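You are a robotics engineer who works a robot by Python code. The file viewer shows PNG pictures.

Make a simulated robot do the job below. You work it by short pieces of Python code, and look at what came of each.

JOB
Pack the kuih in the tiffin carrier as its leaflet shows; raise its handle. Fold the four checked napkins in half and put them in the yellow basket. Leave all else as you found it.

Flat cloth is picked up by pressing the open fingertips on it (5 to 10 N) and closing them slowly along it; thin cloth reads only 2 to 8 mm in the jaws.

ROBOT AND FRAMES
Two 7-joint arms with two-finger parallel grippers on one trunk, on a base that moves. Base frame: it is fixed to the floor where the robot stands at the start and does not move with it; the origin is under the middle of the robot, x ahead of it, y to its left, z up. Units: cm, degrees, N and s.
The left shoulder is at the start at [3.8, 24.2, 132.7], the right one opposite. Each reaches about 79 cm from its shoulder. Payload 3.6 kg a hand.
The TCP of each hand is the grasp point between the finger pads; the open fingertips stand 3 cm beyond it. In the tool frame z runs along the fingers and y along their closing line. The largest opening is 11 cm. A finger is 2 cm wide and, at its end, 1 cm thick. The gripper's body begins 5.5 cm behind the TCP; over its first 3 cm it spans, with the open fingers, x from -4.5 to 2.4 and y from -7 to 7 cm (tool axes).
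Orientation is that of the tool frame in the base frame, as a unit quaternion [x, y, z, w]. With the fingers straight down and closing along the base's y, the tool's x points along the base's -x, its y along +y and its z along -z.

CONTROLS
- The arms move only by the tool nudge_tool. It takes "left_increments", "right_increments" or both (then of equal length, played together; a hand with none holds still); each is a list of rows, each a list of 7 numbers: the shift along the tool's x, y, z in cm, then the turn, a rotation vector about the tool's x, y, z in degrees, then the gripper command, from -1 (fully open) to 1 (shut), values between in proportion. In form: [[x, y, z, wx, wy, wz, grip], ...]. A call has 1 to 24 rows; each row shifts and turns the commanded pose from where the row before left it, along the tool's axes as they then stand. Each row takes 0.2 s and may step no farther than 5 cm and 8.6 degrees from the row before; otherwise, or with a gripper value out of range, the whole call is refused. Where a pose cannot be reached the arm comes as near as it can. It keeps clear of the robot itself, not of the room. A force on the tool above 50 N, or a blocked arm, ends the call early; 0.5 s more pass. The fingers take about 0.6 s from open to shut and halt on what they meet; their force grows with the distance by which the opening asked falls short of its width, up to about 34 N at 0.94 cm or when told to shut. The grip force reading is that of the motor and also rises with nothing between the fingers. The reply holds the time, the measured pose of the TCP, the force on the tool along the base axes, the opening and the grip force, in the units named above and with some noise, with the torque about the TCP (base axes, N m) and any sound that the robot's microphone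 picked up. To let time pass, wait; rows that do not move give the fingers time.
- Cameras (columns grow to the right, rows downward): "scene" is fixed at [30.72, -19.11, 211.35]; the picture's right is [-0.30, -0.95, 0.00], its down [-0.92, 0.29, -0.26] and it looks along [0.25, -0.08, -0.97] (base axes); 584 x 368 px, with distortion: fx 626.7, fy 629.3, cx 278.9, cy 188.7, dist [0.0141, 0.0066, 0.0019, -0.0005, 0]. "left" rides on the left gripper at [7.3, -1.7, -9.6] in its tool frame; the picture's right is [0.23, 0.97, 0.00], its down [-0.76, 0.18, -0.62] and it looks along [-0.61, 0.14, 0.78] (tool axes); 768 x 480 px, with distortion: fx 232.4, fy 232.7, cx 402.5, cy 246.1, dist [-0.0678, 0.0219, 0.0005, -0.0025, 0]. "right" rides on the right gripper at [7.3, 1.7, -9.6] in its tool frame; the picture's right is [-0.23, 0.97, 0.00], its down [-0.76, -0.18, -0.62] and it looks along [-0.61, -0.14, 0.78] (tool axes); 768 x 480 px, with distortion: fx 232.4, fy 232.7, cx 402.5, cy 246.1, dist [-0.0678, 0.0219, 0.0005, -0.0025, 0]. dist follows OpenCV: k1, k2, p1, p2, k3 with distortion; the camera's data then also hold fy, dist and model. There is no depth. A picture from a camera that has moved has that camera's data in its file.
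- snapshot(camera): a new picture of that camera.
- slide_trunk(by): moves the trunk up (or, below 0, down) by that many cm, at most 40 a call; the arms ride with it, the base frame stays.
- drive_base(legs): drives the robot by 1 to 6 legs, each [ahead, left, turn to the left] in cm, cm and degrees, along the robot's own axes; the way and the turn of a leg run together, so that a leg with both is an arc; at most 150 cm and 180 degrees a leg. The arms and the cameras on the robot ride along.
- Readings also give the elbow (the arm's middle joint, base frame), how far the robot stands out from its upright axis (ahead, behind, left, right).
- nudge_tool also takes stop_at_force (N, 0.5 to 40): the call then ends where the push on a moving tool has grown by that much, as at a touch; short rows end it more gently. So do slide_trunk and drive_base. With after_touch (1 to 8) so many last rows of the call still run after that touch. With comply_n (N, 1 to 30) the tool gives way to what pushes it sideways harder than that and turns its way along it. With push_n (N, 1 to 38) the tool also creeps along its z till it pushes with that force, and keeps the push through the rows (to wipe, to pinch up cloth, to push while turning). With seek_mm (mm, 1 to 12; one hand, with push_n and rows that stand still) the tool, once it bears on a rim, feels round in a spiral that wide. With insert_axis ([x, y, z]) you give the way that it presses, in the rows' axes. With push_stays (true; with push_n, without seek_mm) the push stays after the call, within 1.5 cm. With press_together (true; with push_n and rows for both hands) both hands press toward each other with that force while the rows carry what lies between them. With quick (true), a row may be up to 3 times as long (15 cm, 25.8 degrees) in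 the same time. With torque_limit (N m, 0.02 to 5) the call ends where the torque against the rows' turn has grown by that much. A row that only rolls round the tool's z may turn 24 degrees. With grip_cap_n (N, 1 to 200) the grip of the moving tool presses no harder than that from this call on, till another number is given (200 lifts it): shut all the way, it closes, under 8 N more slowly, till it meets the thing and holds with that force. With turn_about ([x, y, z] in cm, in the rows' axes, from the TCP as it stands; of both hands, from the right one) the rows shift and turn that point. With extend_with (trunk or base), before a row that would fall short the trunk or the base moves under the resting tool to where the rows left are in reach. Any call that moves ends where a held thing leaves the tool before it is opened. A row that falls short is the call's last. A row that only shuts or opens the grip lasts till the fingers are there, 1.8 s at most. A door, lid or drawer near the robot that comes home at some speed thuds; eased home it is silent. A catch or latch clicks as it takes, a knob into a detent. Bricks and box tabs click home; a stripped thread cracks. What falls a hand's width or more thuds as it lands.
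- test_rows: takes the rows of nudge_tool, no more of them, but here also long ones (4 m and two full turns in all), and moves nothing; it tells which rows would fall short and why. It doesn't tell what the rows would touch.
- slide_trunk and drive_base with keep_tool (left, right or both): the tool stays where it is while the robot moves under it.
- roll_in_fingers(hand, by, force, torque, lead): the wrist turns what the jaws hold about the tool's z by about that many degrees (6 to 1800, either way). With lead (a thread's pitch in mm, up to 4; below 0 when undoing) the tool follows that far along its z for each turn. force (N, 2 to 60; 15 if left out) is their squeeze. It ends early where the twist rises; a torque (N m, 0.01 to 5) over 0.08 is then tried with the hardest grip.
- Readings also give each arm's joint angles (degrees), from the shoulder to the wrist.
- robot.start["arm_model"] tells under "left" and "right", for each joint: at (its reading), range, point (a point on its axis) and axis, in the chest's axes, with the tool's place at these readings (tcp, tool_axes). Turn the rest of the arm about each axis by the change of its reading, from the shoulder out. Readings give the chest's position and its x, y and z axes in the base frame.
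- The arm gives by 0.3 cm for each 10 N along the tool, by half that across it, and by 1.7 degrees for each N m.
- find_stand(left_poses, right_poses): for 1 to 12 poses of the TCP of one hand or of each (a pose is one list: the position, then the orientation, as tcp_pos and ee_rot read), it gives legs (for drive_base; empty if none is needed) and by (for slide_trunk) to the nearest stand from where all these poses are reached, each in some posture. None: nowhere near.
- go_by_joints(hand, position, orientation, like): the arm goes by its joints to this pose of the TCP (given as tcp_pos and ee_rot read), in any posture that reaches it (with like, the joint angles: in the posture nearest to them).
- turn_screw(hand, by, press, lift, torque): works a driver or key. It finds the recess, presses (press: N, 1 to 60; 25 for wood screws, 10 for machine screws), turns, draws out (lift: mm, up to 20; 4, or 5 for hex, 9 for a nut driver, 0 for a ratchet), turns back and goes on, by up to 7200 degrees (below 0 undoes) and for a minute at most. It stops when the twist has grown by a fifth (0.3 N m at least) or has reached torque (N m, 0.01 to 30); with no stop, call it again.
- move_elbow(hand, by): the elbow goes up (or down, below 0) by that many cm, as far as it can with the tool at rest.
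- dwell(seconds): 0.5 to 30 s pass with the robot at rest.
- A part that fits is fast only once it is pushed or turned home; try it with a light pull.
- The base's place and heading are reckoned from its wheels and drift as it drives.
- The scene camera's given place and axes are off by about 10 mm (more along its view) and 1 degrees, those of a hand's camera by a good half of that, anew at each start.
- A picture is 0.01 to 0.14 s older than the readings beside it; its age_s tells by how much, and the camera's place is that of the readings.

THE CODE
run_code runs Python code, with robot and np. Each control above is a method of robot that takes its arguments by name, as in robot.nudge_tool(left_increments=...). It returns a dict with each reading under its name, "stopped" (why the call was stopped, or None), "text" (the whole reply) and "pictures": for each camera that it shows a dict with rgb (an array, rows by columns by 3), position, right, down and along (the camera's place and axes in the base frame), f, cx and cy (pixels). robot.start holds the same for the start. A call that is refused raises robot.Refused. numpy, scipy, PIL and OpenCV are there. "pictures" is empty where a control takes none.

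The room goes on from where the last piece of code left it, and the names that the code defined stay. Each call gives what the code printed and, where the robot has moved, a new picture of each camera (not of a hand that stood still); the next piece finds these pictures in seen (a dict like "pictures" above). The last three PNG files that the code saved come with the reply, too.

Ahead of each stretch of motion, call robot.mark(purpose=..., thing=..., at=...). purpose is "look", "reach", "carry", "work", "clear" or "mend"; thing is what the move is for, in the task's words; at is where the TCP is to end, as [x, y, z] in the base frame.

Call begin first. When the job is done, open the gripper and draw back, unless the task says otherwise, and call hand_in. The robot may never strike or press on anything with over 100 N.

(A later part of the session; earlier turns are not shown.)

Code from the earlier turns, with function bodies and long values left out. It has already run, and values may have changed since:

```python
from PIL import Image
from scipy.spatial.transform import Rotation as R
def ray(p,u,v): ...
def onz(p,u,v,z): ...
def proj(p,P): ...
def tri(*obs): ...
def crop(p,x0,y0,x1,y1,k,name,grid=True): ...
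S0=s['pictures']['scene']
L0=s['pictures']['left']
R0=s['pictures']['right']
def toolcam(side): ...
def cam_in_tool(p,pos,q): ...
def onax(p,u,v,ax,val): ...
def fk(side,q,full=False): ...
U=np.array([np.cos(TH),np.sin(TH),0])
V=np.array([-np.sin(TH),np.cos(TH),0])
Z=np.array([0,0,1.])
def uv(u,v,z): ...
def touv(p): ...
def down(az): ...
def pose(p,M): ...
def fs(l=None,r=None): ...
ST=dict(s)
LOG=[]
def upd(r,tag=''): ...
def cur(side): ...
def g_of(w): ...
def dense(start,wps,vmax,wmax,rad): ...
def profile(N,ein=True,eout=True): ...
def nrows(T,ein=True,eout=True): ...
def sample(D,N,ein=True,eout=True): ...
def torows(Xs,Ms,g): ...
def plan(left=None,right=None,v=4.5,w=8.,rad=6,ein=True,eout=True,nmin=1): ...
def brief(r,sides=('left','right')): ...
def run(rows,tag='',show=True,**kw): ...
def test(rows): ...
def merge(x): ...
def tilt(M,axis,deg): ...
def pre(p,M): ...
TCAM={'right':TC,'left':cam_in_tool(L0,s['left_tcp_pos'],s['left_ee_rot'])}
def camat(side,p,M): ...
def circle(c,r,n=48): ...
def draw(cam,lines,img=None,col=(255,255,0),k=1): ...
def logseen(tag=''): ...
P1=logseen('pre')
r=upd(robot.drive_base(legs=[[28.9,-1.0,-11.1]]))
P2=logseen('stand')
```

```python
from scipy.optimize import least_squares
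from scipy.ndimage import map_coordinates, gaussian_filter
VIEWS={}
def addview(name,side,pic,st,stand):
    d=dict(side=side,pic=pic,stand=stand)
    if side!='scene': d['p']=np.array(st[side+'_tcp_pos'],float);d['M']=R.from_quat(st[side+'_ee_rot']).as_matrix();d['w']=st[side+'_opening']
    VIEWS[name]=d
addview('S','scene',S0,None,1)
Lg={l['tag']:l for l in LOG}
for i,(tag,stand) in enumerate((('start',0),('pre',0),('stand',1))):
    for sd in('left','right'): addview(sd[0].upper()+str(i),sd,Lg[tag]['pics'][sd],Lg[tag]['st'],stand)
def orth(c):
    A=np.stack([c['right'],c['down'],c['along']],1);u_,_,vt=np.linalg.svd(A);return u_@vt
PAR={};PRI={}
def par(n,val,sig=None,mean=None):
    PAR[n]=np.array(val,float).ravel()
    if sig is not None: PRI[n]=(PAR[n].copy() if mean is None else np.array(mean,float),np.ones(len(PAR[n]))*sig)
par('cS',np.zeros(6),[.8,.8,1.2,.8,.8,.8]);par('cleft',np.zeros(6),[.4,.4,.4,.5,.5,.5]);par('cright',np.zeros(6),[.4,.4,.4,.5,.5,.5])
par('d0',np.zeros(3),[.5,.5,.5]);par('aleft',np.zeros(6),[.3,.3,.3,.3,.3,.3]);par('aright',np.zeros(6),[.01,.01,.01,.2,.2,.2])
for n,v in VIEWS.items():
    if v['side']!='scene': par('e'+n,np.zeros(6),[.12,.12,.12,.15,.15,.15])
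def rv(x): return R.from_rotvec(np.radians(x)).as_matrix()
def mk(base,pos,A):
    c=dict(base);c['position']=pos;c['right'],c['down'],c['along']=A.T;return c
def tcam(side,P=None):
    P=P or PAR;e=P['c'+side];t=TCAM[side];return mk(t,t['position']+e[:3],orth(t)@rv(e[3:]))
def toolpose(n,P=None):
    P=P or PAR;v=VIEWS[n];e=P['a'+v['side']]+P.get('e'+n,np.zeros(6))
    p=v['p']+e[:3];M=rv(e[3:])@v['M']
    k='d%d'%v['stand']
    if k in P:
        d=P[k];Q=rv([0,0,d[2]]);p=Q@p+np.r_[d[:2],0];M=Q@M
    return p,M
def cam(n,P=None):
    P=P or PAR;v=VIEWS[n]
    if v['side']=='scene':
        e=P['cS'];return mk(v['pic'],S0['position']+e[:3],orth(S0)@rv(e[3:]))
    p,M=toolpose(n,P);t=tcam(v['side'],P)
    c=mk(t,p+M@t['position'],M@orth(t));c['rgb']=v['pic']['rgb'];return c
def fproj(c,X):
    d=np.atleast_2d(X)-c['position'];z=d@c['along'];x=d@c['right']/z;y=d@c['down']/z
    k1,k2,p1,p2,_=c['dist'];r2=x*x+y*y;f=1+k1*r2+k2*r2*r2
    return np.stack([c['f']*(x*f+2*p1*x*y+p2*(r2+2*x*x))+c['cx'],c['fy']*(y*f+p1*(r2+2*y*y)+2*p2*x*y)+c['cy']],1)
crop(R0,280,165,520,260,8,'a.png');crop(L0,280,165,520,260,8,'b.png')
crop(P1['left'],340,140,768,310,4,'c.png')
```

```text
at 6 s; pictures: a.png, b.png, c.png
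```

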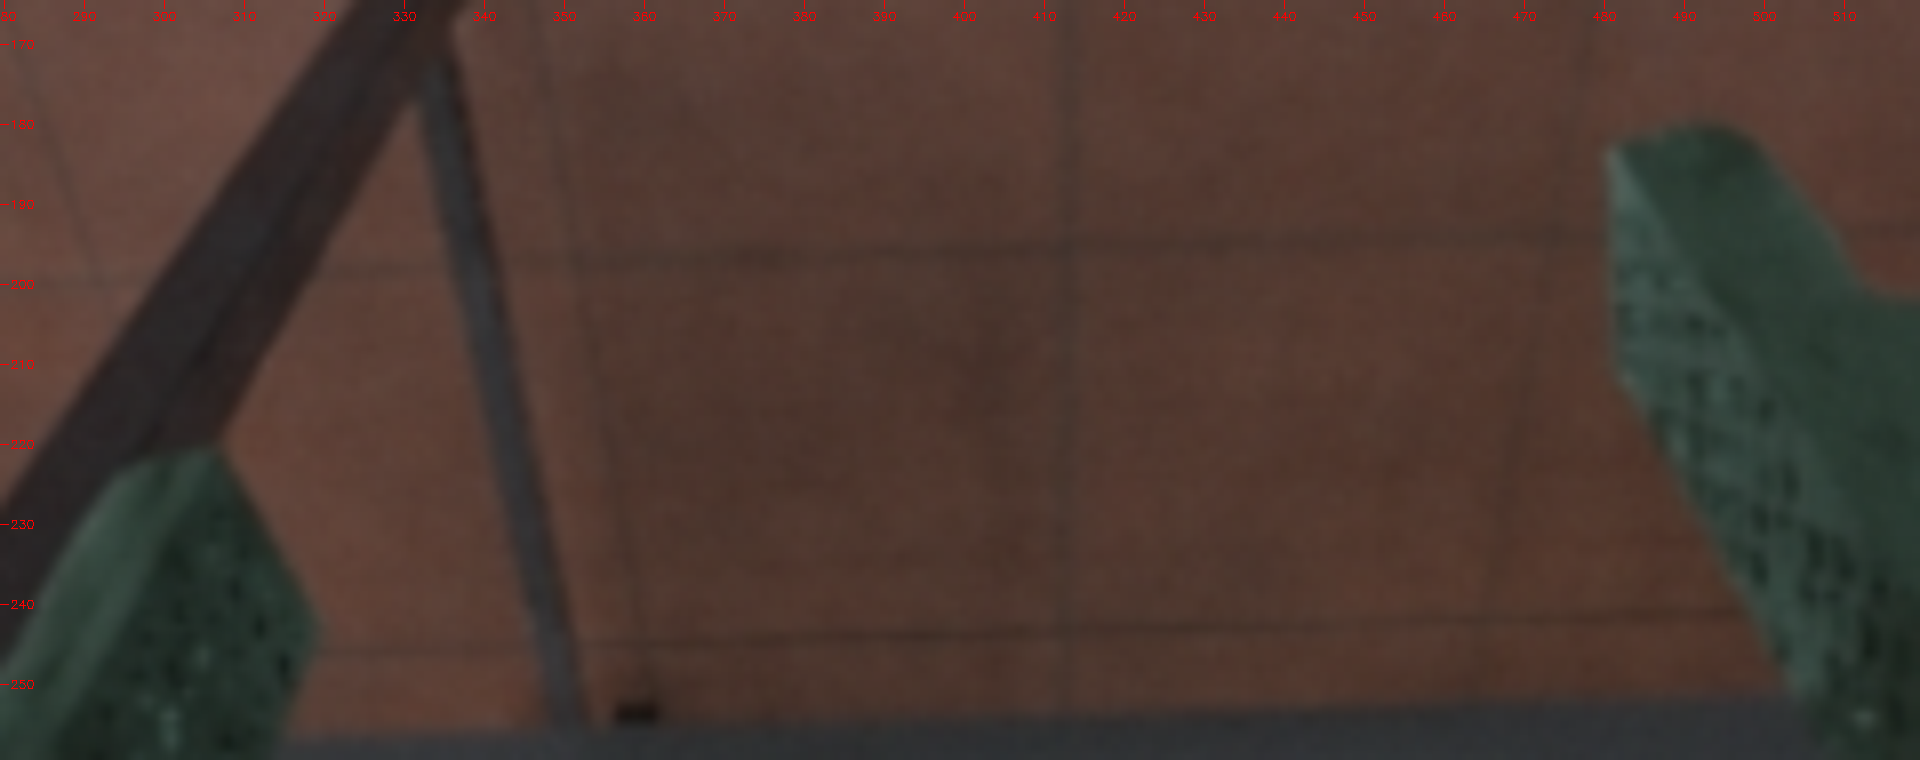

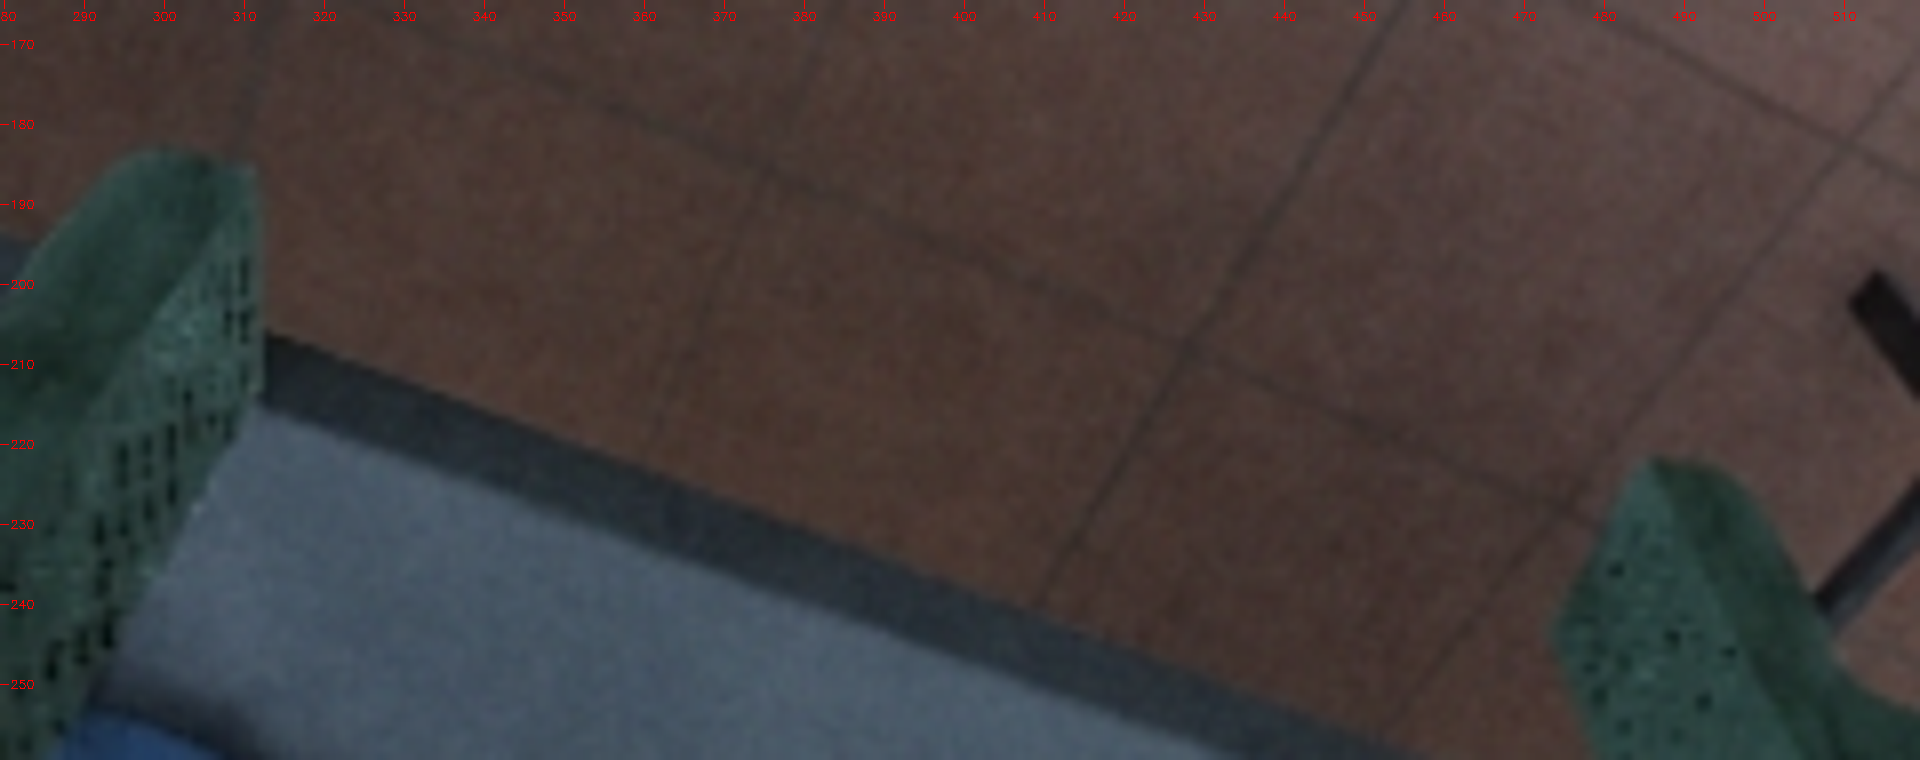

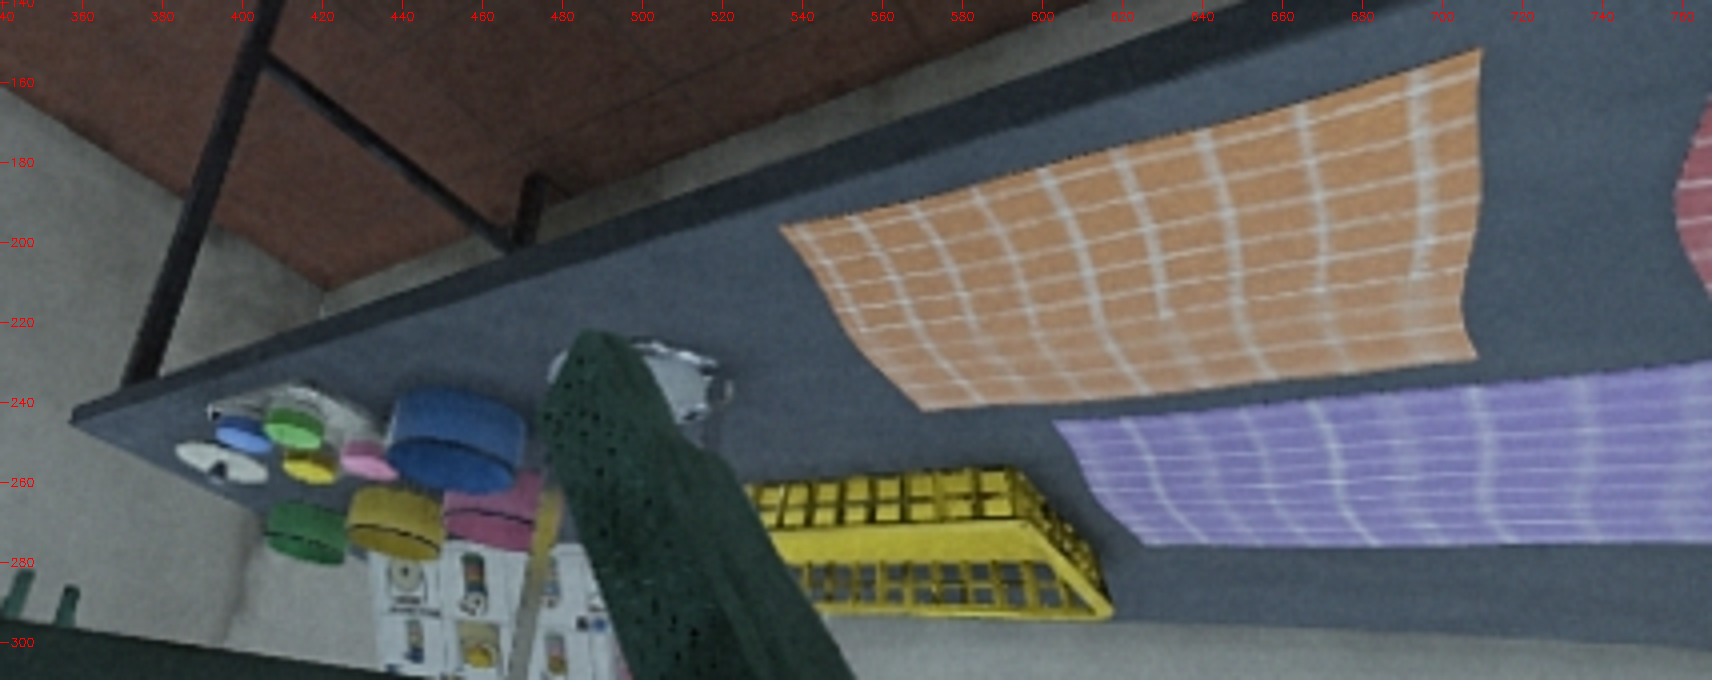

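```python
par('zt',[78],5);par('fin',[.97,2.95,5.15],[.05,.06,.3])
PTS={ # name: (on table?, obs)
'o1':(1,dict(S=(64.2,302.6),L0=(480.5,283.6),R0=(734.6,262),L1=(533.7,195.8),L2=(405.3,51.7))),
'o2':(1,dict(S=(68.3,200.6),R0=(636.5,333),L1=(569.7,242),L2=(522.2,147.5))),
'o3':(1,dict(R0=(731,335),L1=(708.3,228.7))),
'p1':(1,dict(S=(41.5,188),L1=(602.5,244.8),L2=(573,137.2))),
'p2':(1,dict(S=(42,96.5),L1=(625,275),L2=(648.7,204.7))),
'tc':(1,dict(S=(460.2,266.3),R0=(211.8,269),L1=(356.5,244.8),L2=(323.8,228.5))),
'knob':(0,dict(S=(381.6,209),R1=(233.5,120.3),R2=(415.3,112),L2=(358,236.5))),
'kgc':(0,dict(S=(282,248.2),L0=(189.5,230),R2=(506.2,229.3),L2=(355.3,213.3))),
'kyc':(0,dict(S=(307.3,212),L0=(149,251),R1=(296.2,227.2),L2=(371.5,228.5))),
'leafR':(0,dict(S=(379.2,96.5),L0=(68,299.5),R2=(240,178))),
'leafL':(0,dict(S=(197,91),R1=(235,320))),
'bk_nl':(0,dict(S=(46.5,158.5),L2=(574,190),L1=(597,269))),
'bk_fl':(0,dict(S=(45.5,74),L2=(638.5,237),L1=(617.3,293.3))),
'bk_nr':(0,dict(S=(187.7,145.5),L2=(456.5,235))),
'upL':(0,dict(S=(76.7,216.3),L2=(409.2,267.7))),
'upR':(0,dict(S=(143,209.3),L2=(382.3,275.5))),
'grip':(0,dict(S=(110,170.7),L2=(438,280))),
}
def initpts():
    for n,(tb,ob) in PTS.items():
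        if 'P'+n not in PAR:
            X,_=tri(*[(cam(k),*v) for k,v in ob.items()]);par('P'+n,X[:2] if tb else X)
initpts()
def PT(n,P=None):
    P=P or PAR;x=P['P'+n];return np.r_[x,P['zt'][0]+(0.0 if n=='tc' else .15)] if len(x)==2 else x
FING={'right':[(11,1,1,480,182.8),(11,1,-1,481.2,211),(11,-1,1,307,220.3),(11,-1,-1,319.7,243),(3.92,1,1,422.5,194.5),(3.92,-1,1,358,209.3),(3.92,-1,-1,366.7,233)],
      'left':[(11,-1,1,311.3,185.5),(11,-1,-1,312.3,213.5),(11,1,1,485.5,221.7),(11,1,-1,473.3,243.5)]}
PLATE={'right':[(-1,216.5,326.5),(1,565,271)],'left':[(-1,220.5,277),(1,564,318.5)]}
EXTRA=[]
def resid(P,verbose=False):
    out=[];C={n:cam(n,P) for n in VIEWS}
    for n,(m,sg) in PRI.items(): out.append((P[n]-m)/sg)
    for n,(tb,ob) in PTS.items():
        for k,v in ob.items():
            e=fproj(C[k],PT(n,P))[0]-v;out.append(e/(.5 if k=='S' else .8))
            if verbose and np.abs(e).max()>1.2: print('  ',n,k,e)
    a,zt,b=P['fin']
    for sd in FING:
        t=tcam(sd,P)
        for w,sy,sx,u,v in FING[sd]:
            e=fproj(t,np.array([sx*a,sy*w/2,zt]))[0]-(u,v);out.append(e/.7)
            if verbose and np.abs(e).max()>1.2: print('  fing',sd,w,sy,sx,e)
        for sy,u,v in PLATE[sd]:
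            e=fproj(t,np.array([2.4,sy*b,-5.5]))[0]-(u,v);out.append(e/3)
            if verbose and np.abs(e).max()>1.2: print('  plate',sd,sy,e)
    for f in EXTRA: out.append(f(P,C,verbose))
    return np.concatenate(out)
def solve(free=None,verbose=True):
    ks=[k for k in PAR if free is None or k in free];sz=np.cumsum([0]+[len(PAR[k]) for k in ks])
    def un(x):
        P=dict(PAR);P.update({k:x[sz[i]:sz[i+1]] for i,k in enumerate(ks)});return P
    r=least_squares(lambda x:resid(un(x)),np.concatenate([PAR[k] for k in ks]),loss='soft_l1',f_scale=1.5,max_nfev=25)
    PAR.update(un(r.x));resid(PAR,verbose);print('cost',round(r.cost,1),len(r.fun))
    cov=np.linalg.pinv(r.jac.T@r.jac);return {k:np.sqrt(np.diag(cov))[sz[i]:sz[i+1]] for i,k in enumerate(ks)}
import time;t0=time.time();SD=solve();print(time.time()-t0)
for k in PAR:
    if k[0]=='P': print(k,touv(PT(k[1:])),SD[k])
    else: print(k,PAR[k],SD[k])
```

```text
bk_nl L1 [-1.47  1.81]
  fing right 3.92 1 1 [-1.32  0.73]
  fing right 3.92 -1 -1 [1.71 0.18]
  plate right -1 [-2.2  -0.68]
  plate right 1 [-3.24 -1.44]
  plate left -1 [ 1.41 -3.67]
  plate left 1 [2.46 4.96]
cost 29.0 207
7.859452247619629
cS [-0.18 -0.42  0.28  0.52  0.72  0.46] [0.51 0.73 0.42 0.24 0.27 0.21]
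cleft [ 0.46  0.13 -0.22 -0.32 -0.14 -0.02] [0.07 0.07 0.07 0.23 0.25 0.17]
cright [ 0.17  0.31 -0.03 -0.57  1.21  0.43] [0.07 0.07 0.06 0.28 0.25 0.17]
d0 [0.45 0.14 0.2 ] [0.18 0.24 0.18]
aleft [ 0.16  0.01 -0.17  0.11  0.    0.04] [0.21 0.24 0.2  0.22 0.19 0.23]
aright [-0.    0.    0.    0.02  0.06 -0.02] [0.01 0.01 0.01 0.18 0.18 0.18]
eL0 [ 0.06 -0.03  0.05 -0.02 -0.07 -0.05] [0.12 0.11 0.11 0.14 0.15 0.14]
eR0 [ 0.01 -0.03  0.06 -0.02 -0.02 -0.1 ] [0.11 0.12 0.12 0.14 0.14 0.14]
eL1 [-0.04 -0.01 -0.03 -0.01  0.07  0.02] [0.12 0.11 0.11 0.13 0.13 0.12]
eR1 [-0.01  0.08  0.    0.05  0.02  0.09] [0.11 0.12 0.11 0.15 0.14 0.15]
eL2 [ 0.    0.04 -0.05  0.06 -0.    0.05] [0.11 0.12 0.11 0.14 0.13 0.13]
eR2 [-0.02 -0.04 -0.04 -0.02  0.03 -0.01] [0.11 0.12 0.11 0.15 0.15 0.14]
zt [77.61] [0.2]
fin [0.96 2.97 5.29] [0.02 0.05 0.07]
Po1 [51.47 28.63 77.76] [0.24 0.25]
Po2 [73.48 27.01 77.76] [0.25 0.25]
Po3 [75.   48.73 77.76] [0.36 0.3 ]
Pp1 [77.05 32.8  77.76] [0.27 0.26]
Pp2 [98.95 32.29 77.76] [0.32 0.29]
Ptc [ 48.89 -55.7   77.61] [0.23 0.28]
Pknob [ 62.68 -40.41  80.56] [0.17 0.17 0.32]
Pkgc [ 56.74 -18.05  80.85] [0.18 0.2  0.23]
Pkyc [ 63.84 -24.43  80.88] [0.19 0.19 0.25]
PleafR [ 89.5  -44.72  78.42] [0.3  0.23 0.36]
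PleafL [95.77 -3.27 78.49] [0.33 0.25 0.53]
Pbk_nl [81.97 29.93 82.63] [0.28 0.27 0.28]
Pbk_fl [101.89  29.63  82.43] [0.34 0.29 0.3 ]
Pbk_nr [81.45 -0.36 82.31] [0.24 0.23 0.34]
PupL [ 63.56  18.77 100.66] [0.21 0.27 0.21]
PupR [ 63.43   6.85 100.69] [0.2  0.26 0.23]
Pgrip [71.93 12.74 99.19] [0.22 0.26 0.23]
at 6 s; pictures: none, as the robot has not moved
```

```python
cS=cam('S')
for n,(u,v) in dict(green=(392,124.5),yellow=(312.7,138.5),pink=(236.7,156.3),blue=(210.8,224.5)).items(): par('T'+n,touv(onz(cS,u,v,82.8))[:2])
for n,(u,v) in dict(pink=(268.3,212.3),yellow=(307.3,212),green=(282,248.2),blue=(315,248.3)).items(): par('K'+n,touv(onz(cS,u,v,80.85))[:2])
par('tin',[5.2,5.2,.2,5.25],[1,1,.05,1]) # height of bead centre over table, bead circle radius, bead radius, wall radius at the bottom
par('kuih',[3.2,2.7],[1,1]);par('lid',list(touv(onz(cS,380.3,211.2,78.6))[:2])+[1.,5.4],[5,5,1,1])
par('base',[63.5,12.8,.3,6.1],[1,1,1,1])
def curve(n,P,a):
    zt=P['zt'][0]
    if n[0]=='T': c=P[n];z=zt+P['tin'][0];r=P['tin'][1]
    elif n[0]=='B': c=P['T'+n[1:]];z=zt+.35;r=P['tin'][3]
    elif n[0]=='K': c=P[n];z=zt+P['kuih'][0];r=P['kuih'][1]
    else: c=P[n];z=zt+c[2];r=c[3]
    return uv(c[0],c[1],z)+r*(np.outer(np.cos(a),U)+np.outer(np.sin(a),V))
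AA=np.linspace(0,2*np.pi,49)
def overlay(vn,lines,box,k,name=None,c=None):
    c=c or cam(vn);x0,y0,x1,y1=box
    big=np.array(Image.fromarray(c['rgb']).resize((c['rgb'].shape[1]*k,c['rgb'].shape[0]*k),Image.BICUBIC)).copy()
    big=draw(c,lines,big,(255,0,0),k)[y0*k:y1*k,x0*k:x1*k]
    if name: Image.fromarray(big).save(name)
    return big
def allc(): return [curve(n,PAR,AA) for n in ['Tgreen','Tyellow','Tpink','Tblue','Bgreen','Byellow','Bpink','Bblue','Kgreen','Kyellow','Kpink','Kblue','lid','base']]
overlay('R2',allc(),(200,40,560,310),5,'a.png');overlay('R1',allc(),(0,40,400,330),4,'b.png');overlay('S',allc(),(90,90,430,280),5,'c.png')
```

```text
at 6 s; pictures: a.png, b.png, c.png
```

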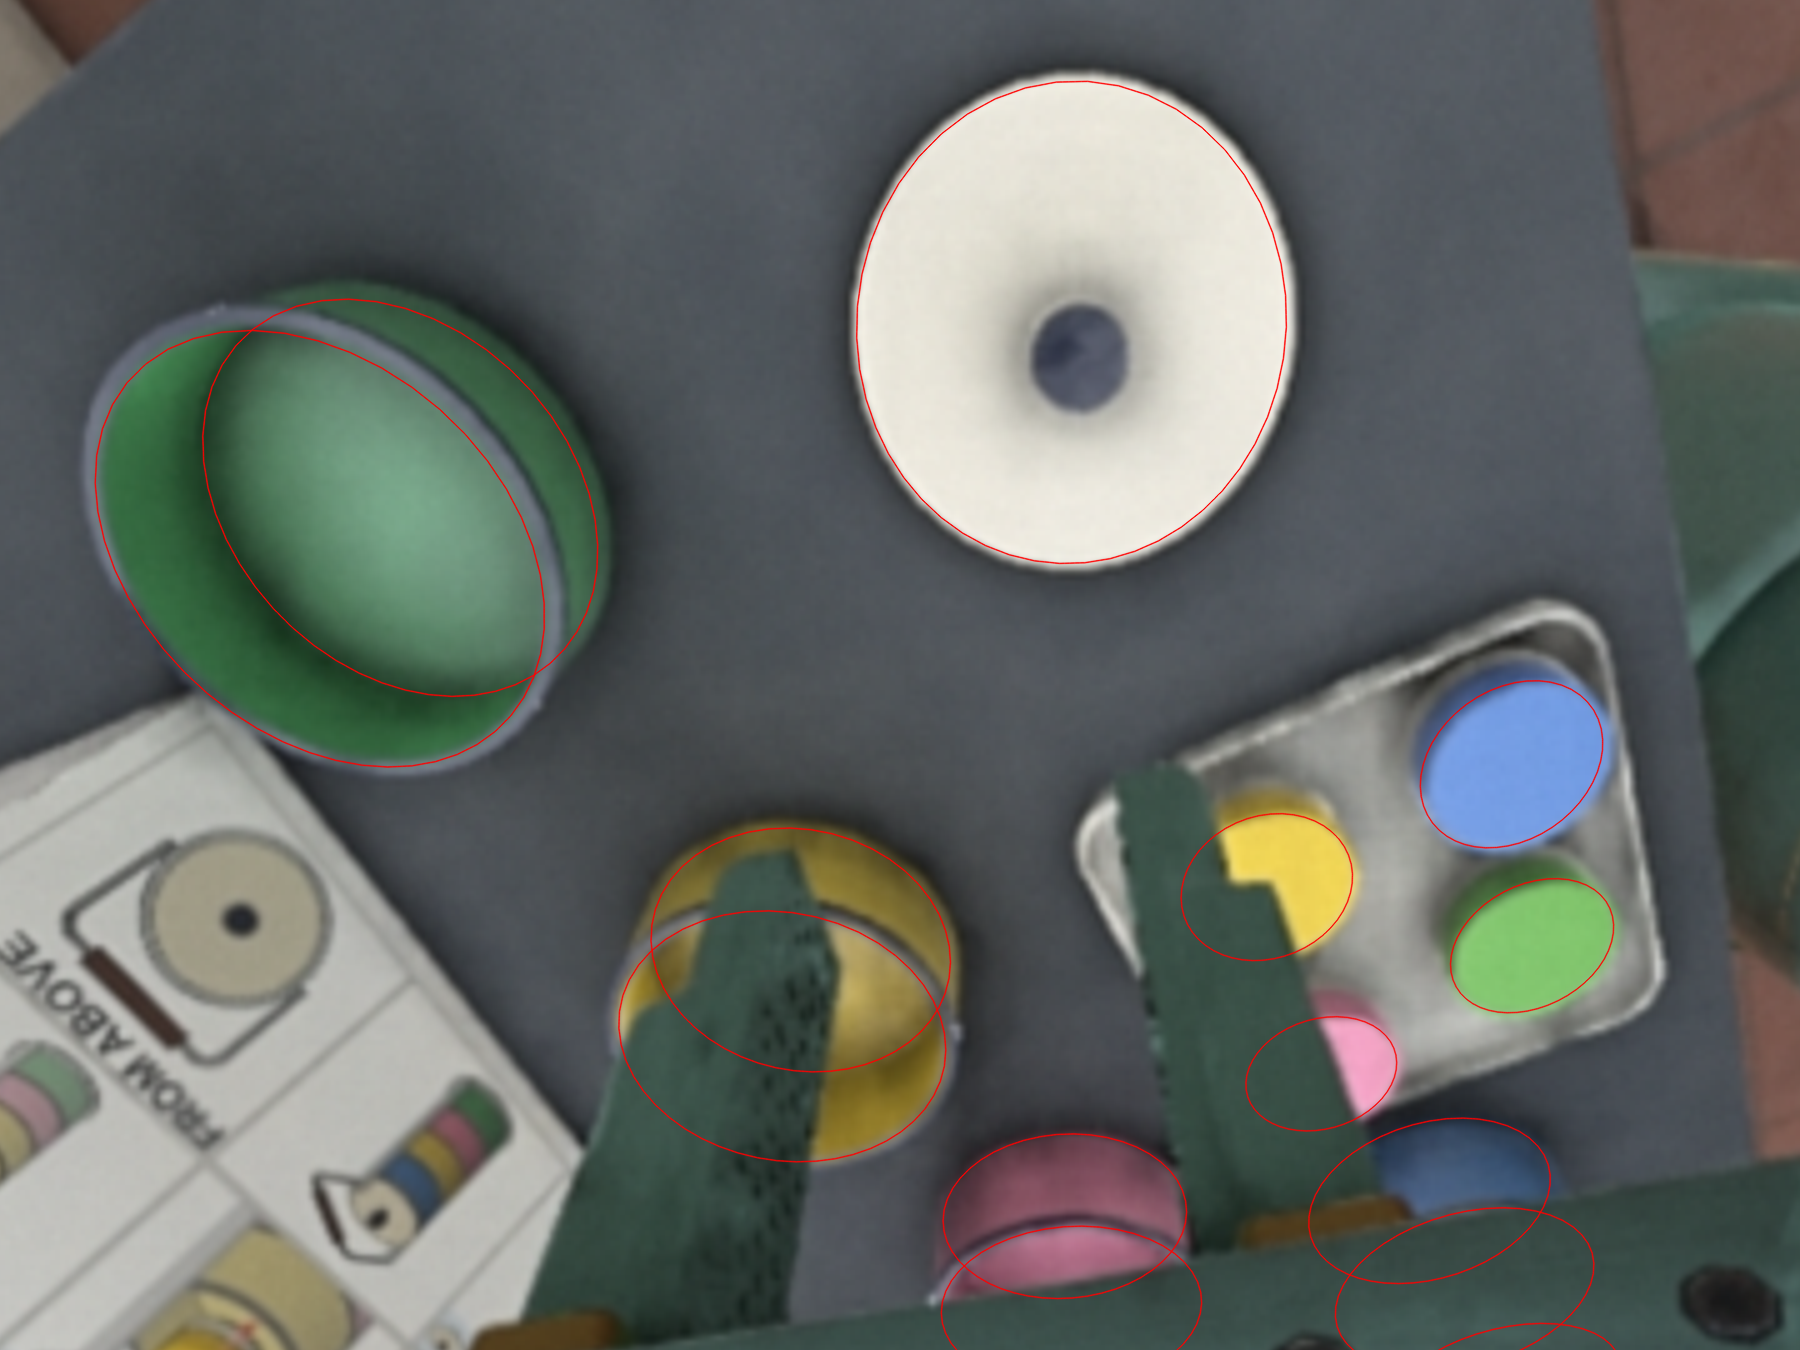

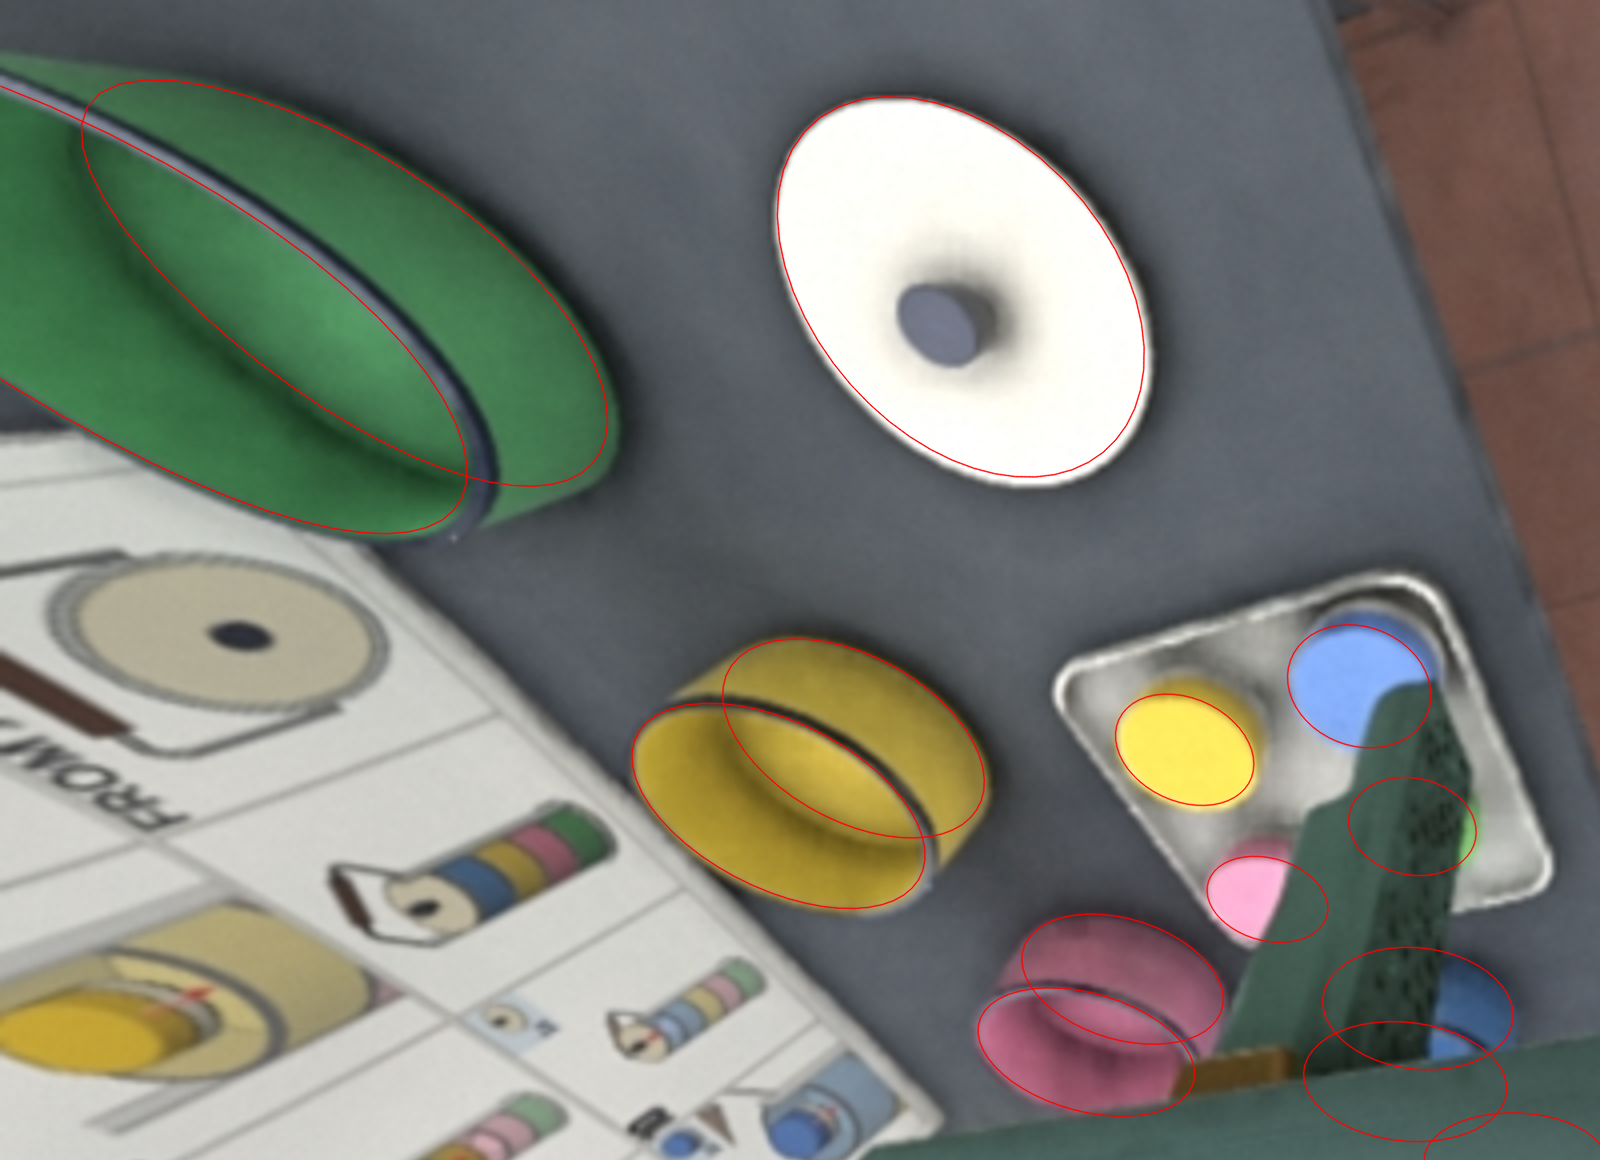

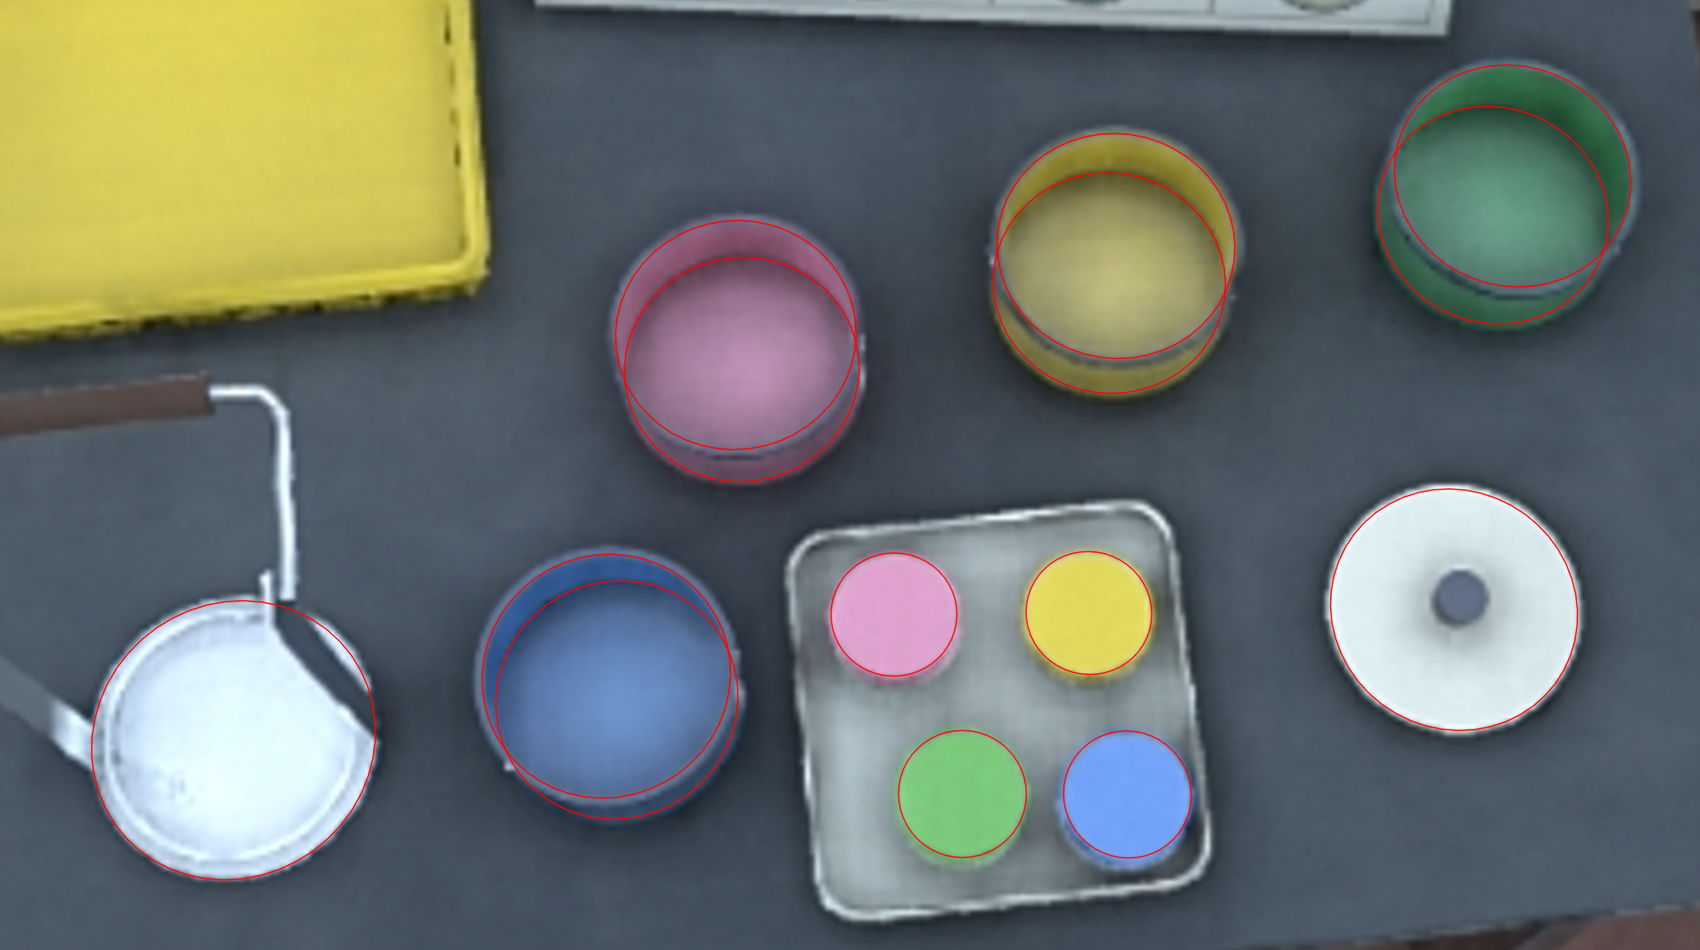

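```python
def chan(img,kind):
    f=img.astype(float)
    if kind=='lum': return f.mean(2)
    if kind=='green': return f[...,1]-(f[...,0]+f[...,2])/2
    if kind=='yellow': return (f[...,0]+f[...,1])/2-f[...,2]
    if kind=='pink': return f[...,0]-f[...,1]
    if kind=='blue': return f[...,2]-f[...,0]
def findedge(c,X,ch,sign,rng=3,minc=4):
    "X: closed/ordered 3D curve samples; sign=-1: channel falls going outward. returns idx, edge px, normals"
    px=fproj(c,X);t=np.gradient(px,axis=0);n=np.stack([t[:,1],-t[:,0]],1);n/=np.linalg.norm(n,axis=1)[:,None]
    if ((px-px.mean(0))*n).sum()<0: n=-n
    ss=np.arange(-rng,rng+.01,.1);im=gaussian_filter(ch,.5);I=[];E=[];N=[]
    for i in range(len(px)):
        if not(5<px[i,0]<ch.shape[1]-5 and 5<px[i,1]<ch.shape[0]-5): continue
        q=px[i]+ss[:,None]*n[i]
        g=sign*(map_coordinates(im,(q+.6*n[i])[:,::-1].T,order=1)-map_coordinates(im,(q-.6*n[i])[:,::-1].T,order=1))
        j=g.argmax()
        if g[j]>minc and 2<j<len(ss)-3:
            m=(g>.6*g[j])&(np.abs(ss-ss[j])<1.2);sj=(ss[m]*g[m]).sum()/g[m].sum()
            I.append(i);E.append(px[i]+sj*n[i]);N.append(n[i])
    return np.array(I,int),np.array(E).reshape(-1,2),np.array(N).reshape(-1,2)
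EDG=[]
A48=np.linspace(0,2*np.pi,48,endpoint=False)
def facing(c,cen,lo,hi):
    d=touv(c['position'])[:2]-np.array(cen[:2]);a=np.degrees(np.abs((A48-np.arctan2(d[1],d[0])+np.pi)%(2*np.pi)-np.pi));return (a>=lo)&(a<=hi)
def addedge(vn,n,kind,sign,lo=0,hi=180,rng=3,sig=1.):
    c=cam(vn);I,E,N=findedge(c,curve(n,PAR,A48),chan(c['rgb'],kind),sign,rng)
    m=facing(c,PAR['T'+n[1:]] if n[0]=='B' else PAR[n],lo,hi)[I]
    EDG.append((vn,n,A48[I[m]],E[m],N[m],sig))
def edgeres(P,C,verbose):
    out=[]
    for vn,n,a,E,N,sig in EDG:
        e=((fproj(C[vn],curve(n,P,a))-E)*N).sum(1);out.append(e/sig)
        if verbose: print(f'  {vn} {n} n={len(e)} mean {e.mean():.2f} sd {e.std():.2f}',end=';')
    return np.concatenate(out) if out else np.zeros(0)
EXTRA[:]=[edgeres]
PAR['tin'][:]=[5.2,5.15,.2,5.45];PAR['lid'][3]=5.55
def build():
    EDG.clear()
    for vn in('S','R1','R2'): addedge(vn,'lid','lum',-1)
    addedge('S','base','lum',-1,0,60);addedge('L2','base','lum',-1,0,90)
    for col in('green','yellow','pink','blue'):
        addedge('S','T'+col,col,-1,100,180,2);addedge('S','B'+col,col,-1,0,55,2);addedge('S','K'+col,col,-1,80,180,2)
    addedge('R2','Tgreen','green',-1,70,180);addedge('R2','Bgreen','green',-1,0,55);addedge('R1','Bgreen','green',-1,0,55)
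    addedge('R1','Tyellow','yellow',-1,90,180);addedge('R1','Byellow','yellow',-1,0,60);addedge('R2','Byellow','yellow',-1,0,60)
    addedge('R1','Bpink','pink',-1,0,50);addedge('R2','Bpink','pink',-1,0,50)
    addedge('R2','Kgreen','green',-1,100,180);addedge('R2','Kblue','blue',-1,100,180);addedge('R1','Kyellow','yellow',-1,100,180)
    addedge('L0','Kgreen','green',-1,100,180);addedge('L0','Kblue','blue',-1,100,180);addedge('L0','Byellow','yellow',-1,0,40)
build();solve(verbose=False);build();SD=solve()
for k in PAR:
    if k[0]=='P': print(k,touv(PT(k[1:])))
    elif k[0]!='e': print(k,PAR[k],SD[k])
overlay('R2',allc(),(200,40,560,310),4,'a.png');overlay('L2',allc(),(330,120,480,290),7,'b.png')
```

```text
cost 43.9 910
   bk_nl L1 [-1.45  1.82]
  fing right 3.92 1 1 [-1.25  0.73]
  fing right 3.92 -1 -1 [1.71 0.19]
  plate right -1 [-1.99 -0.76]
  plate right 1 [-2.7  -1.98]
  plate left -1 [ 1.93 -3.07]
  plate left 1 [3.04 4.9 ]
  S lid n=48 mean 0.04 sd 0.11;  R1 lid n=48 mean -0.02 sd 0.12;  R2 lid n=48 mean -0.01 sd 0.11;  S base n=15 mean -0.02 sd 0.19;  L2 base n=23 mean 0.01 sd 0.32;  S Tgreen n=22 mean -0.04 sd 0.12;  S Bgreen n=14 mean 0.13 sd 0.12;  S Kgreen n=26 mean -0.01 sd 0.13;  S Tyellow n=21 mean 0.13 sd 0.09;  S Byellow n=15 mean 0.01 sd 0.16;  S Kyellow n=27 mean -0.05 sd 0.18;  S Tpink n=22 mean 0.02 sd 0.17;  S Bpink n=14 mean 0.03 sd 0.17;  S Kpink n=27 mean -0.05 sd 0.16;  S Tblue n=22 mean -0.17 sd 0.20;  S Bblue n=14 mean -0.20 sd 0.15;  S Kblue n=27 mean -0.04 sd 0.14;  R2 Tgreen n=29 mean 0.04 sd 0.18;  R2 Bgreen n=15 mean -0.04 sd 0.23;  R1 Bgreen n=15 mean -0.02 sd 0.20;  R1 Tyellow n=24 mean -0.03 sd 0.16;  R1 Byellow n=16 mean -0.05 sd 0.14;  R2 Byellow n=16 mean 0.06 sd 0.16;  R1 Bpink n=13 mean 0.01 sd 0.15;  R2 Bpink n=13 mean 0.03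 sd 0.20;  R2 Kgreen n=22 mean 0.12 sd 0.19;  R2 Kblue n=22 mean -0.14 sd 0.15;  R1 Kyellow n=21 mean 0.04 sd 0.18;  L0 Kgreen n=22 mean 0.10 sd 0.18;  L0 Kblue n=21 mean -0.01 sd 0.25;  L0 Byellow n=8 mean 0.26 sd 0.25;cost 44.5 911
cS [-0.36 -0.48  0.33  0.54  0.65  0.56] [0.48 0.65 0.38 0.23 0.24 0.19]
cleft [ 0.45  0.09 -0.21 -0.34 -0.01  0.05] [0.06 0.07 0.07 0.21 0.24 0.16]
cright [ 0.16  0.27 -0.04 -0.46  1.35  0.44] [0.06 0.06 0.06 0.2  0.21 0.16]
d0 [0.42 0.18 0.11] [0.17 0.21 0.15]
aleft [ 0.15  0.07 -0.13  0.2   0.06 -0.02] [0.2  0.23 0.17 0.21 0.17 0.23]
aright [-0.   -0.    0.   -0.02  0.05 -0.02] [0.01 0.01 0.01 0.17 0.16 0.18]
zt [77.68] [0.17]
fin [0.96 2.98 5.28] [0.02 0.05 0.07]
Po1 [51.43 28.74 77.83]
Po2 [73.45 27.09 77.83]
Po3 [74.96 48.81 77.83]
Pp1 [77.02 32.88 77.83]
Pp2 [98.95 32.34 77.83]
Ptc [ 48.73 -55.57  77.68]
Pknob [ 62.65 -40.46  80.37]
Pkgc [ 56.67 -17.98  80.67]
Pkyc [ 63.82 -24.42  80.6 ]
PleafR [ 89.58 -44.75  78.02]
PleafL [95.92 -3.21 78.1 ]
Pbk_nl [81.96 30.   82.68]
Pbk_fl [101.9   29.67  82.47]
Pbk_nr [81.41 -0.31 82.29]
PupL [ 63.51  18.83 100.69]
PupR [ 63.37   6.91 100.68]
Pgrip [71.89 12.79 99.21]
Tgreen [ 80.52 -45.43] [0.17 0.15]
Tyellow [ 79.48 -27.65] [0.15 0.14]
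Tpink [ 77.45 -10.72] [0.16 0.17]
Tblue [63.21 -3.7 ] [0.16 0.17]
Kpink [ 64.69 -16.05] [0.16 0.15]
Kyellow [ 63.72 -24.35] [0.15 0.14]
Kgreen [ 56.66 -17.91] [0.15 0.15]
Kblue [ 55.69 -24.83] [0.14 0.14]
tin [5.07 5.16 0.2  5.5 ] [0.09 0.03 0.05 0.05]
kuih [3.06 2.74] [0.08 0.03]
lid [ 62.6  -40.44   0.83   5.54] [0.14 0.13 0.1  0.03]
base [63.5  12.82  0.34  6.14] [0.19 0.2  0.17 0.07]
at 6 s; pictures: a.png, b.png
```

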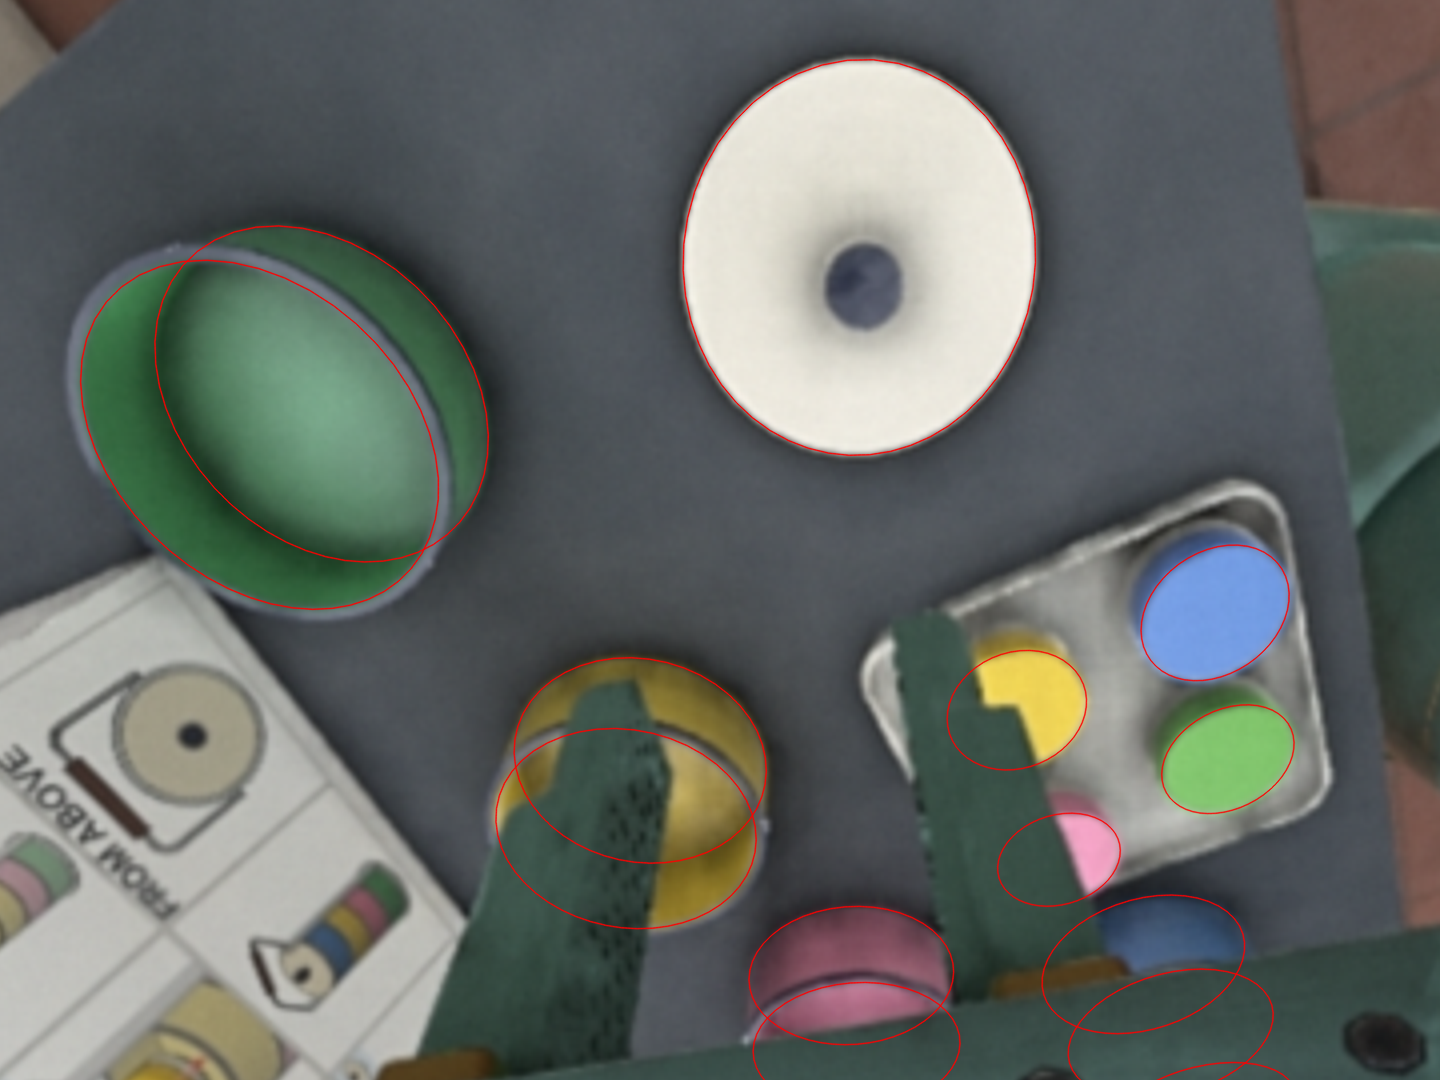

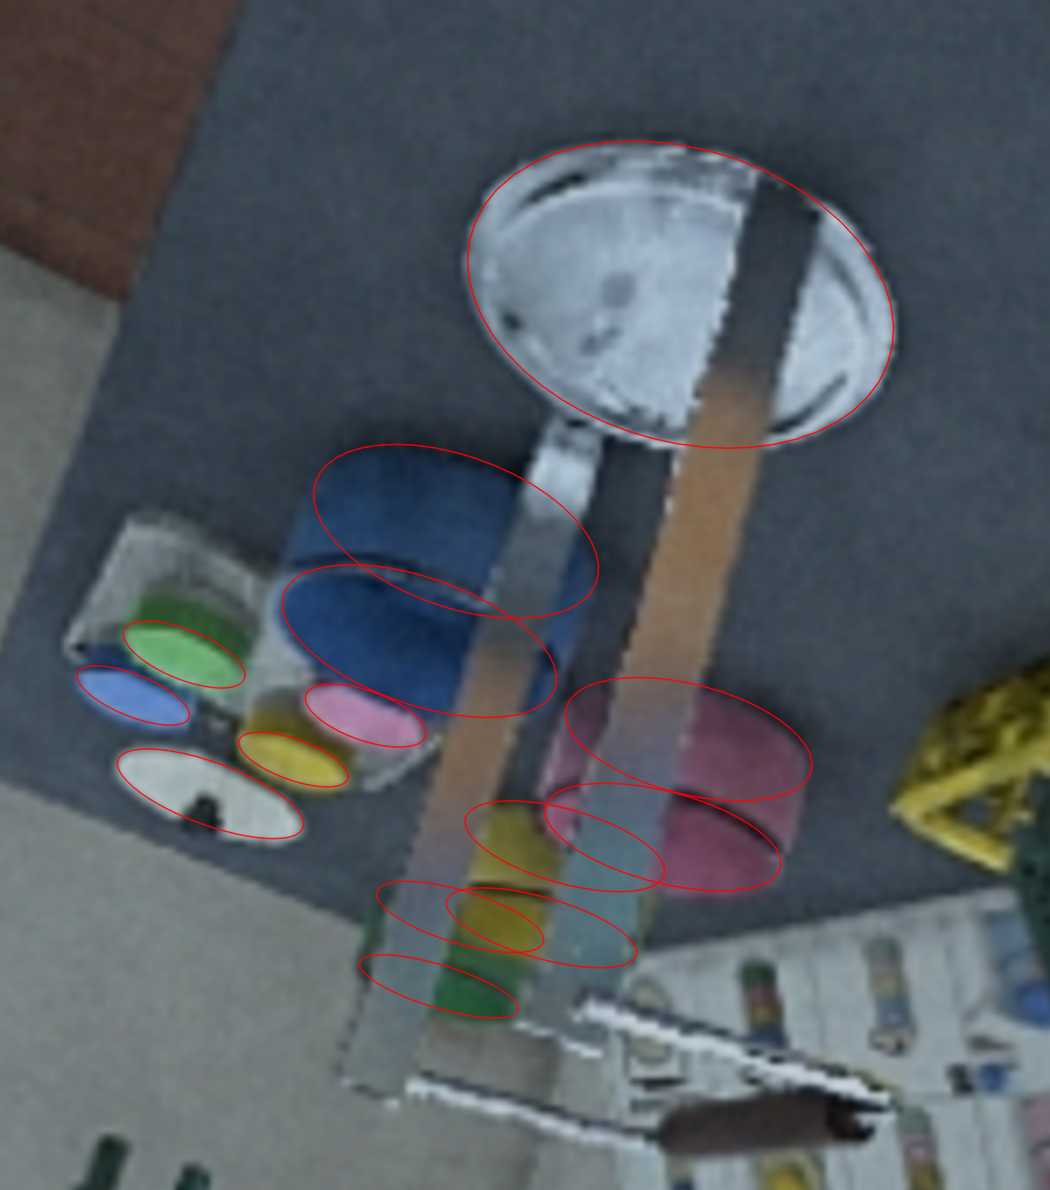

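```python
ZT=float(PAR['zt'][0]);RG=5.32;ZG=82.7;M270=down(270)
def mark(purpose,thing,p): robot.mark(purpose=purpose,thing=thing,at=[round(float(x),1) for x in p])
c=PAR['Tgreen'];G=uv(c[0]-RG,c[1],ZG)
rows=plan(right=[(G+9*Z,M270,3.2),(G,M270,3.2)],v=3.8,rad=4)
test(rows)
mark('reach','green tin',G)
r=run(rows,'g')
```

```text
8 rows: every row is in reach
t 8.5 stopped: None
 right uv[ 75.17 -45.45  82.67] az 270.2 z[-0.  0. -1.] F[0.16 0.24 0.2 ] M[-0.04  0.02  0.01] open 3.22 gf 0.0 q[ 35  13  32  48 143  99  27] el[ 51.31 -30.61 108.61]
  | right joints allow a turn about the tool's z of: [150.0, -210.0]
at 8 s; pictures: scene, right
```

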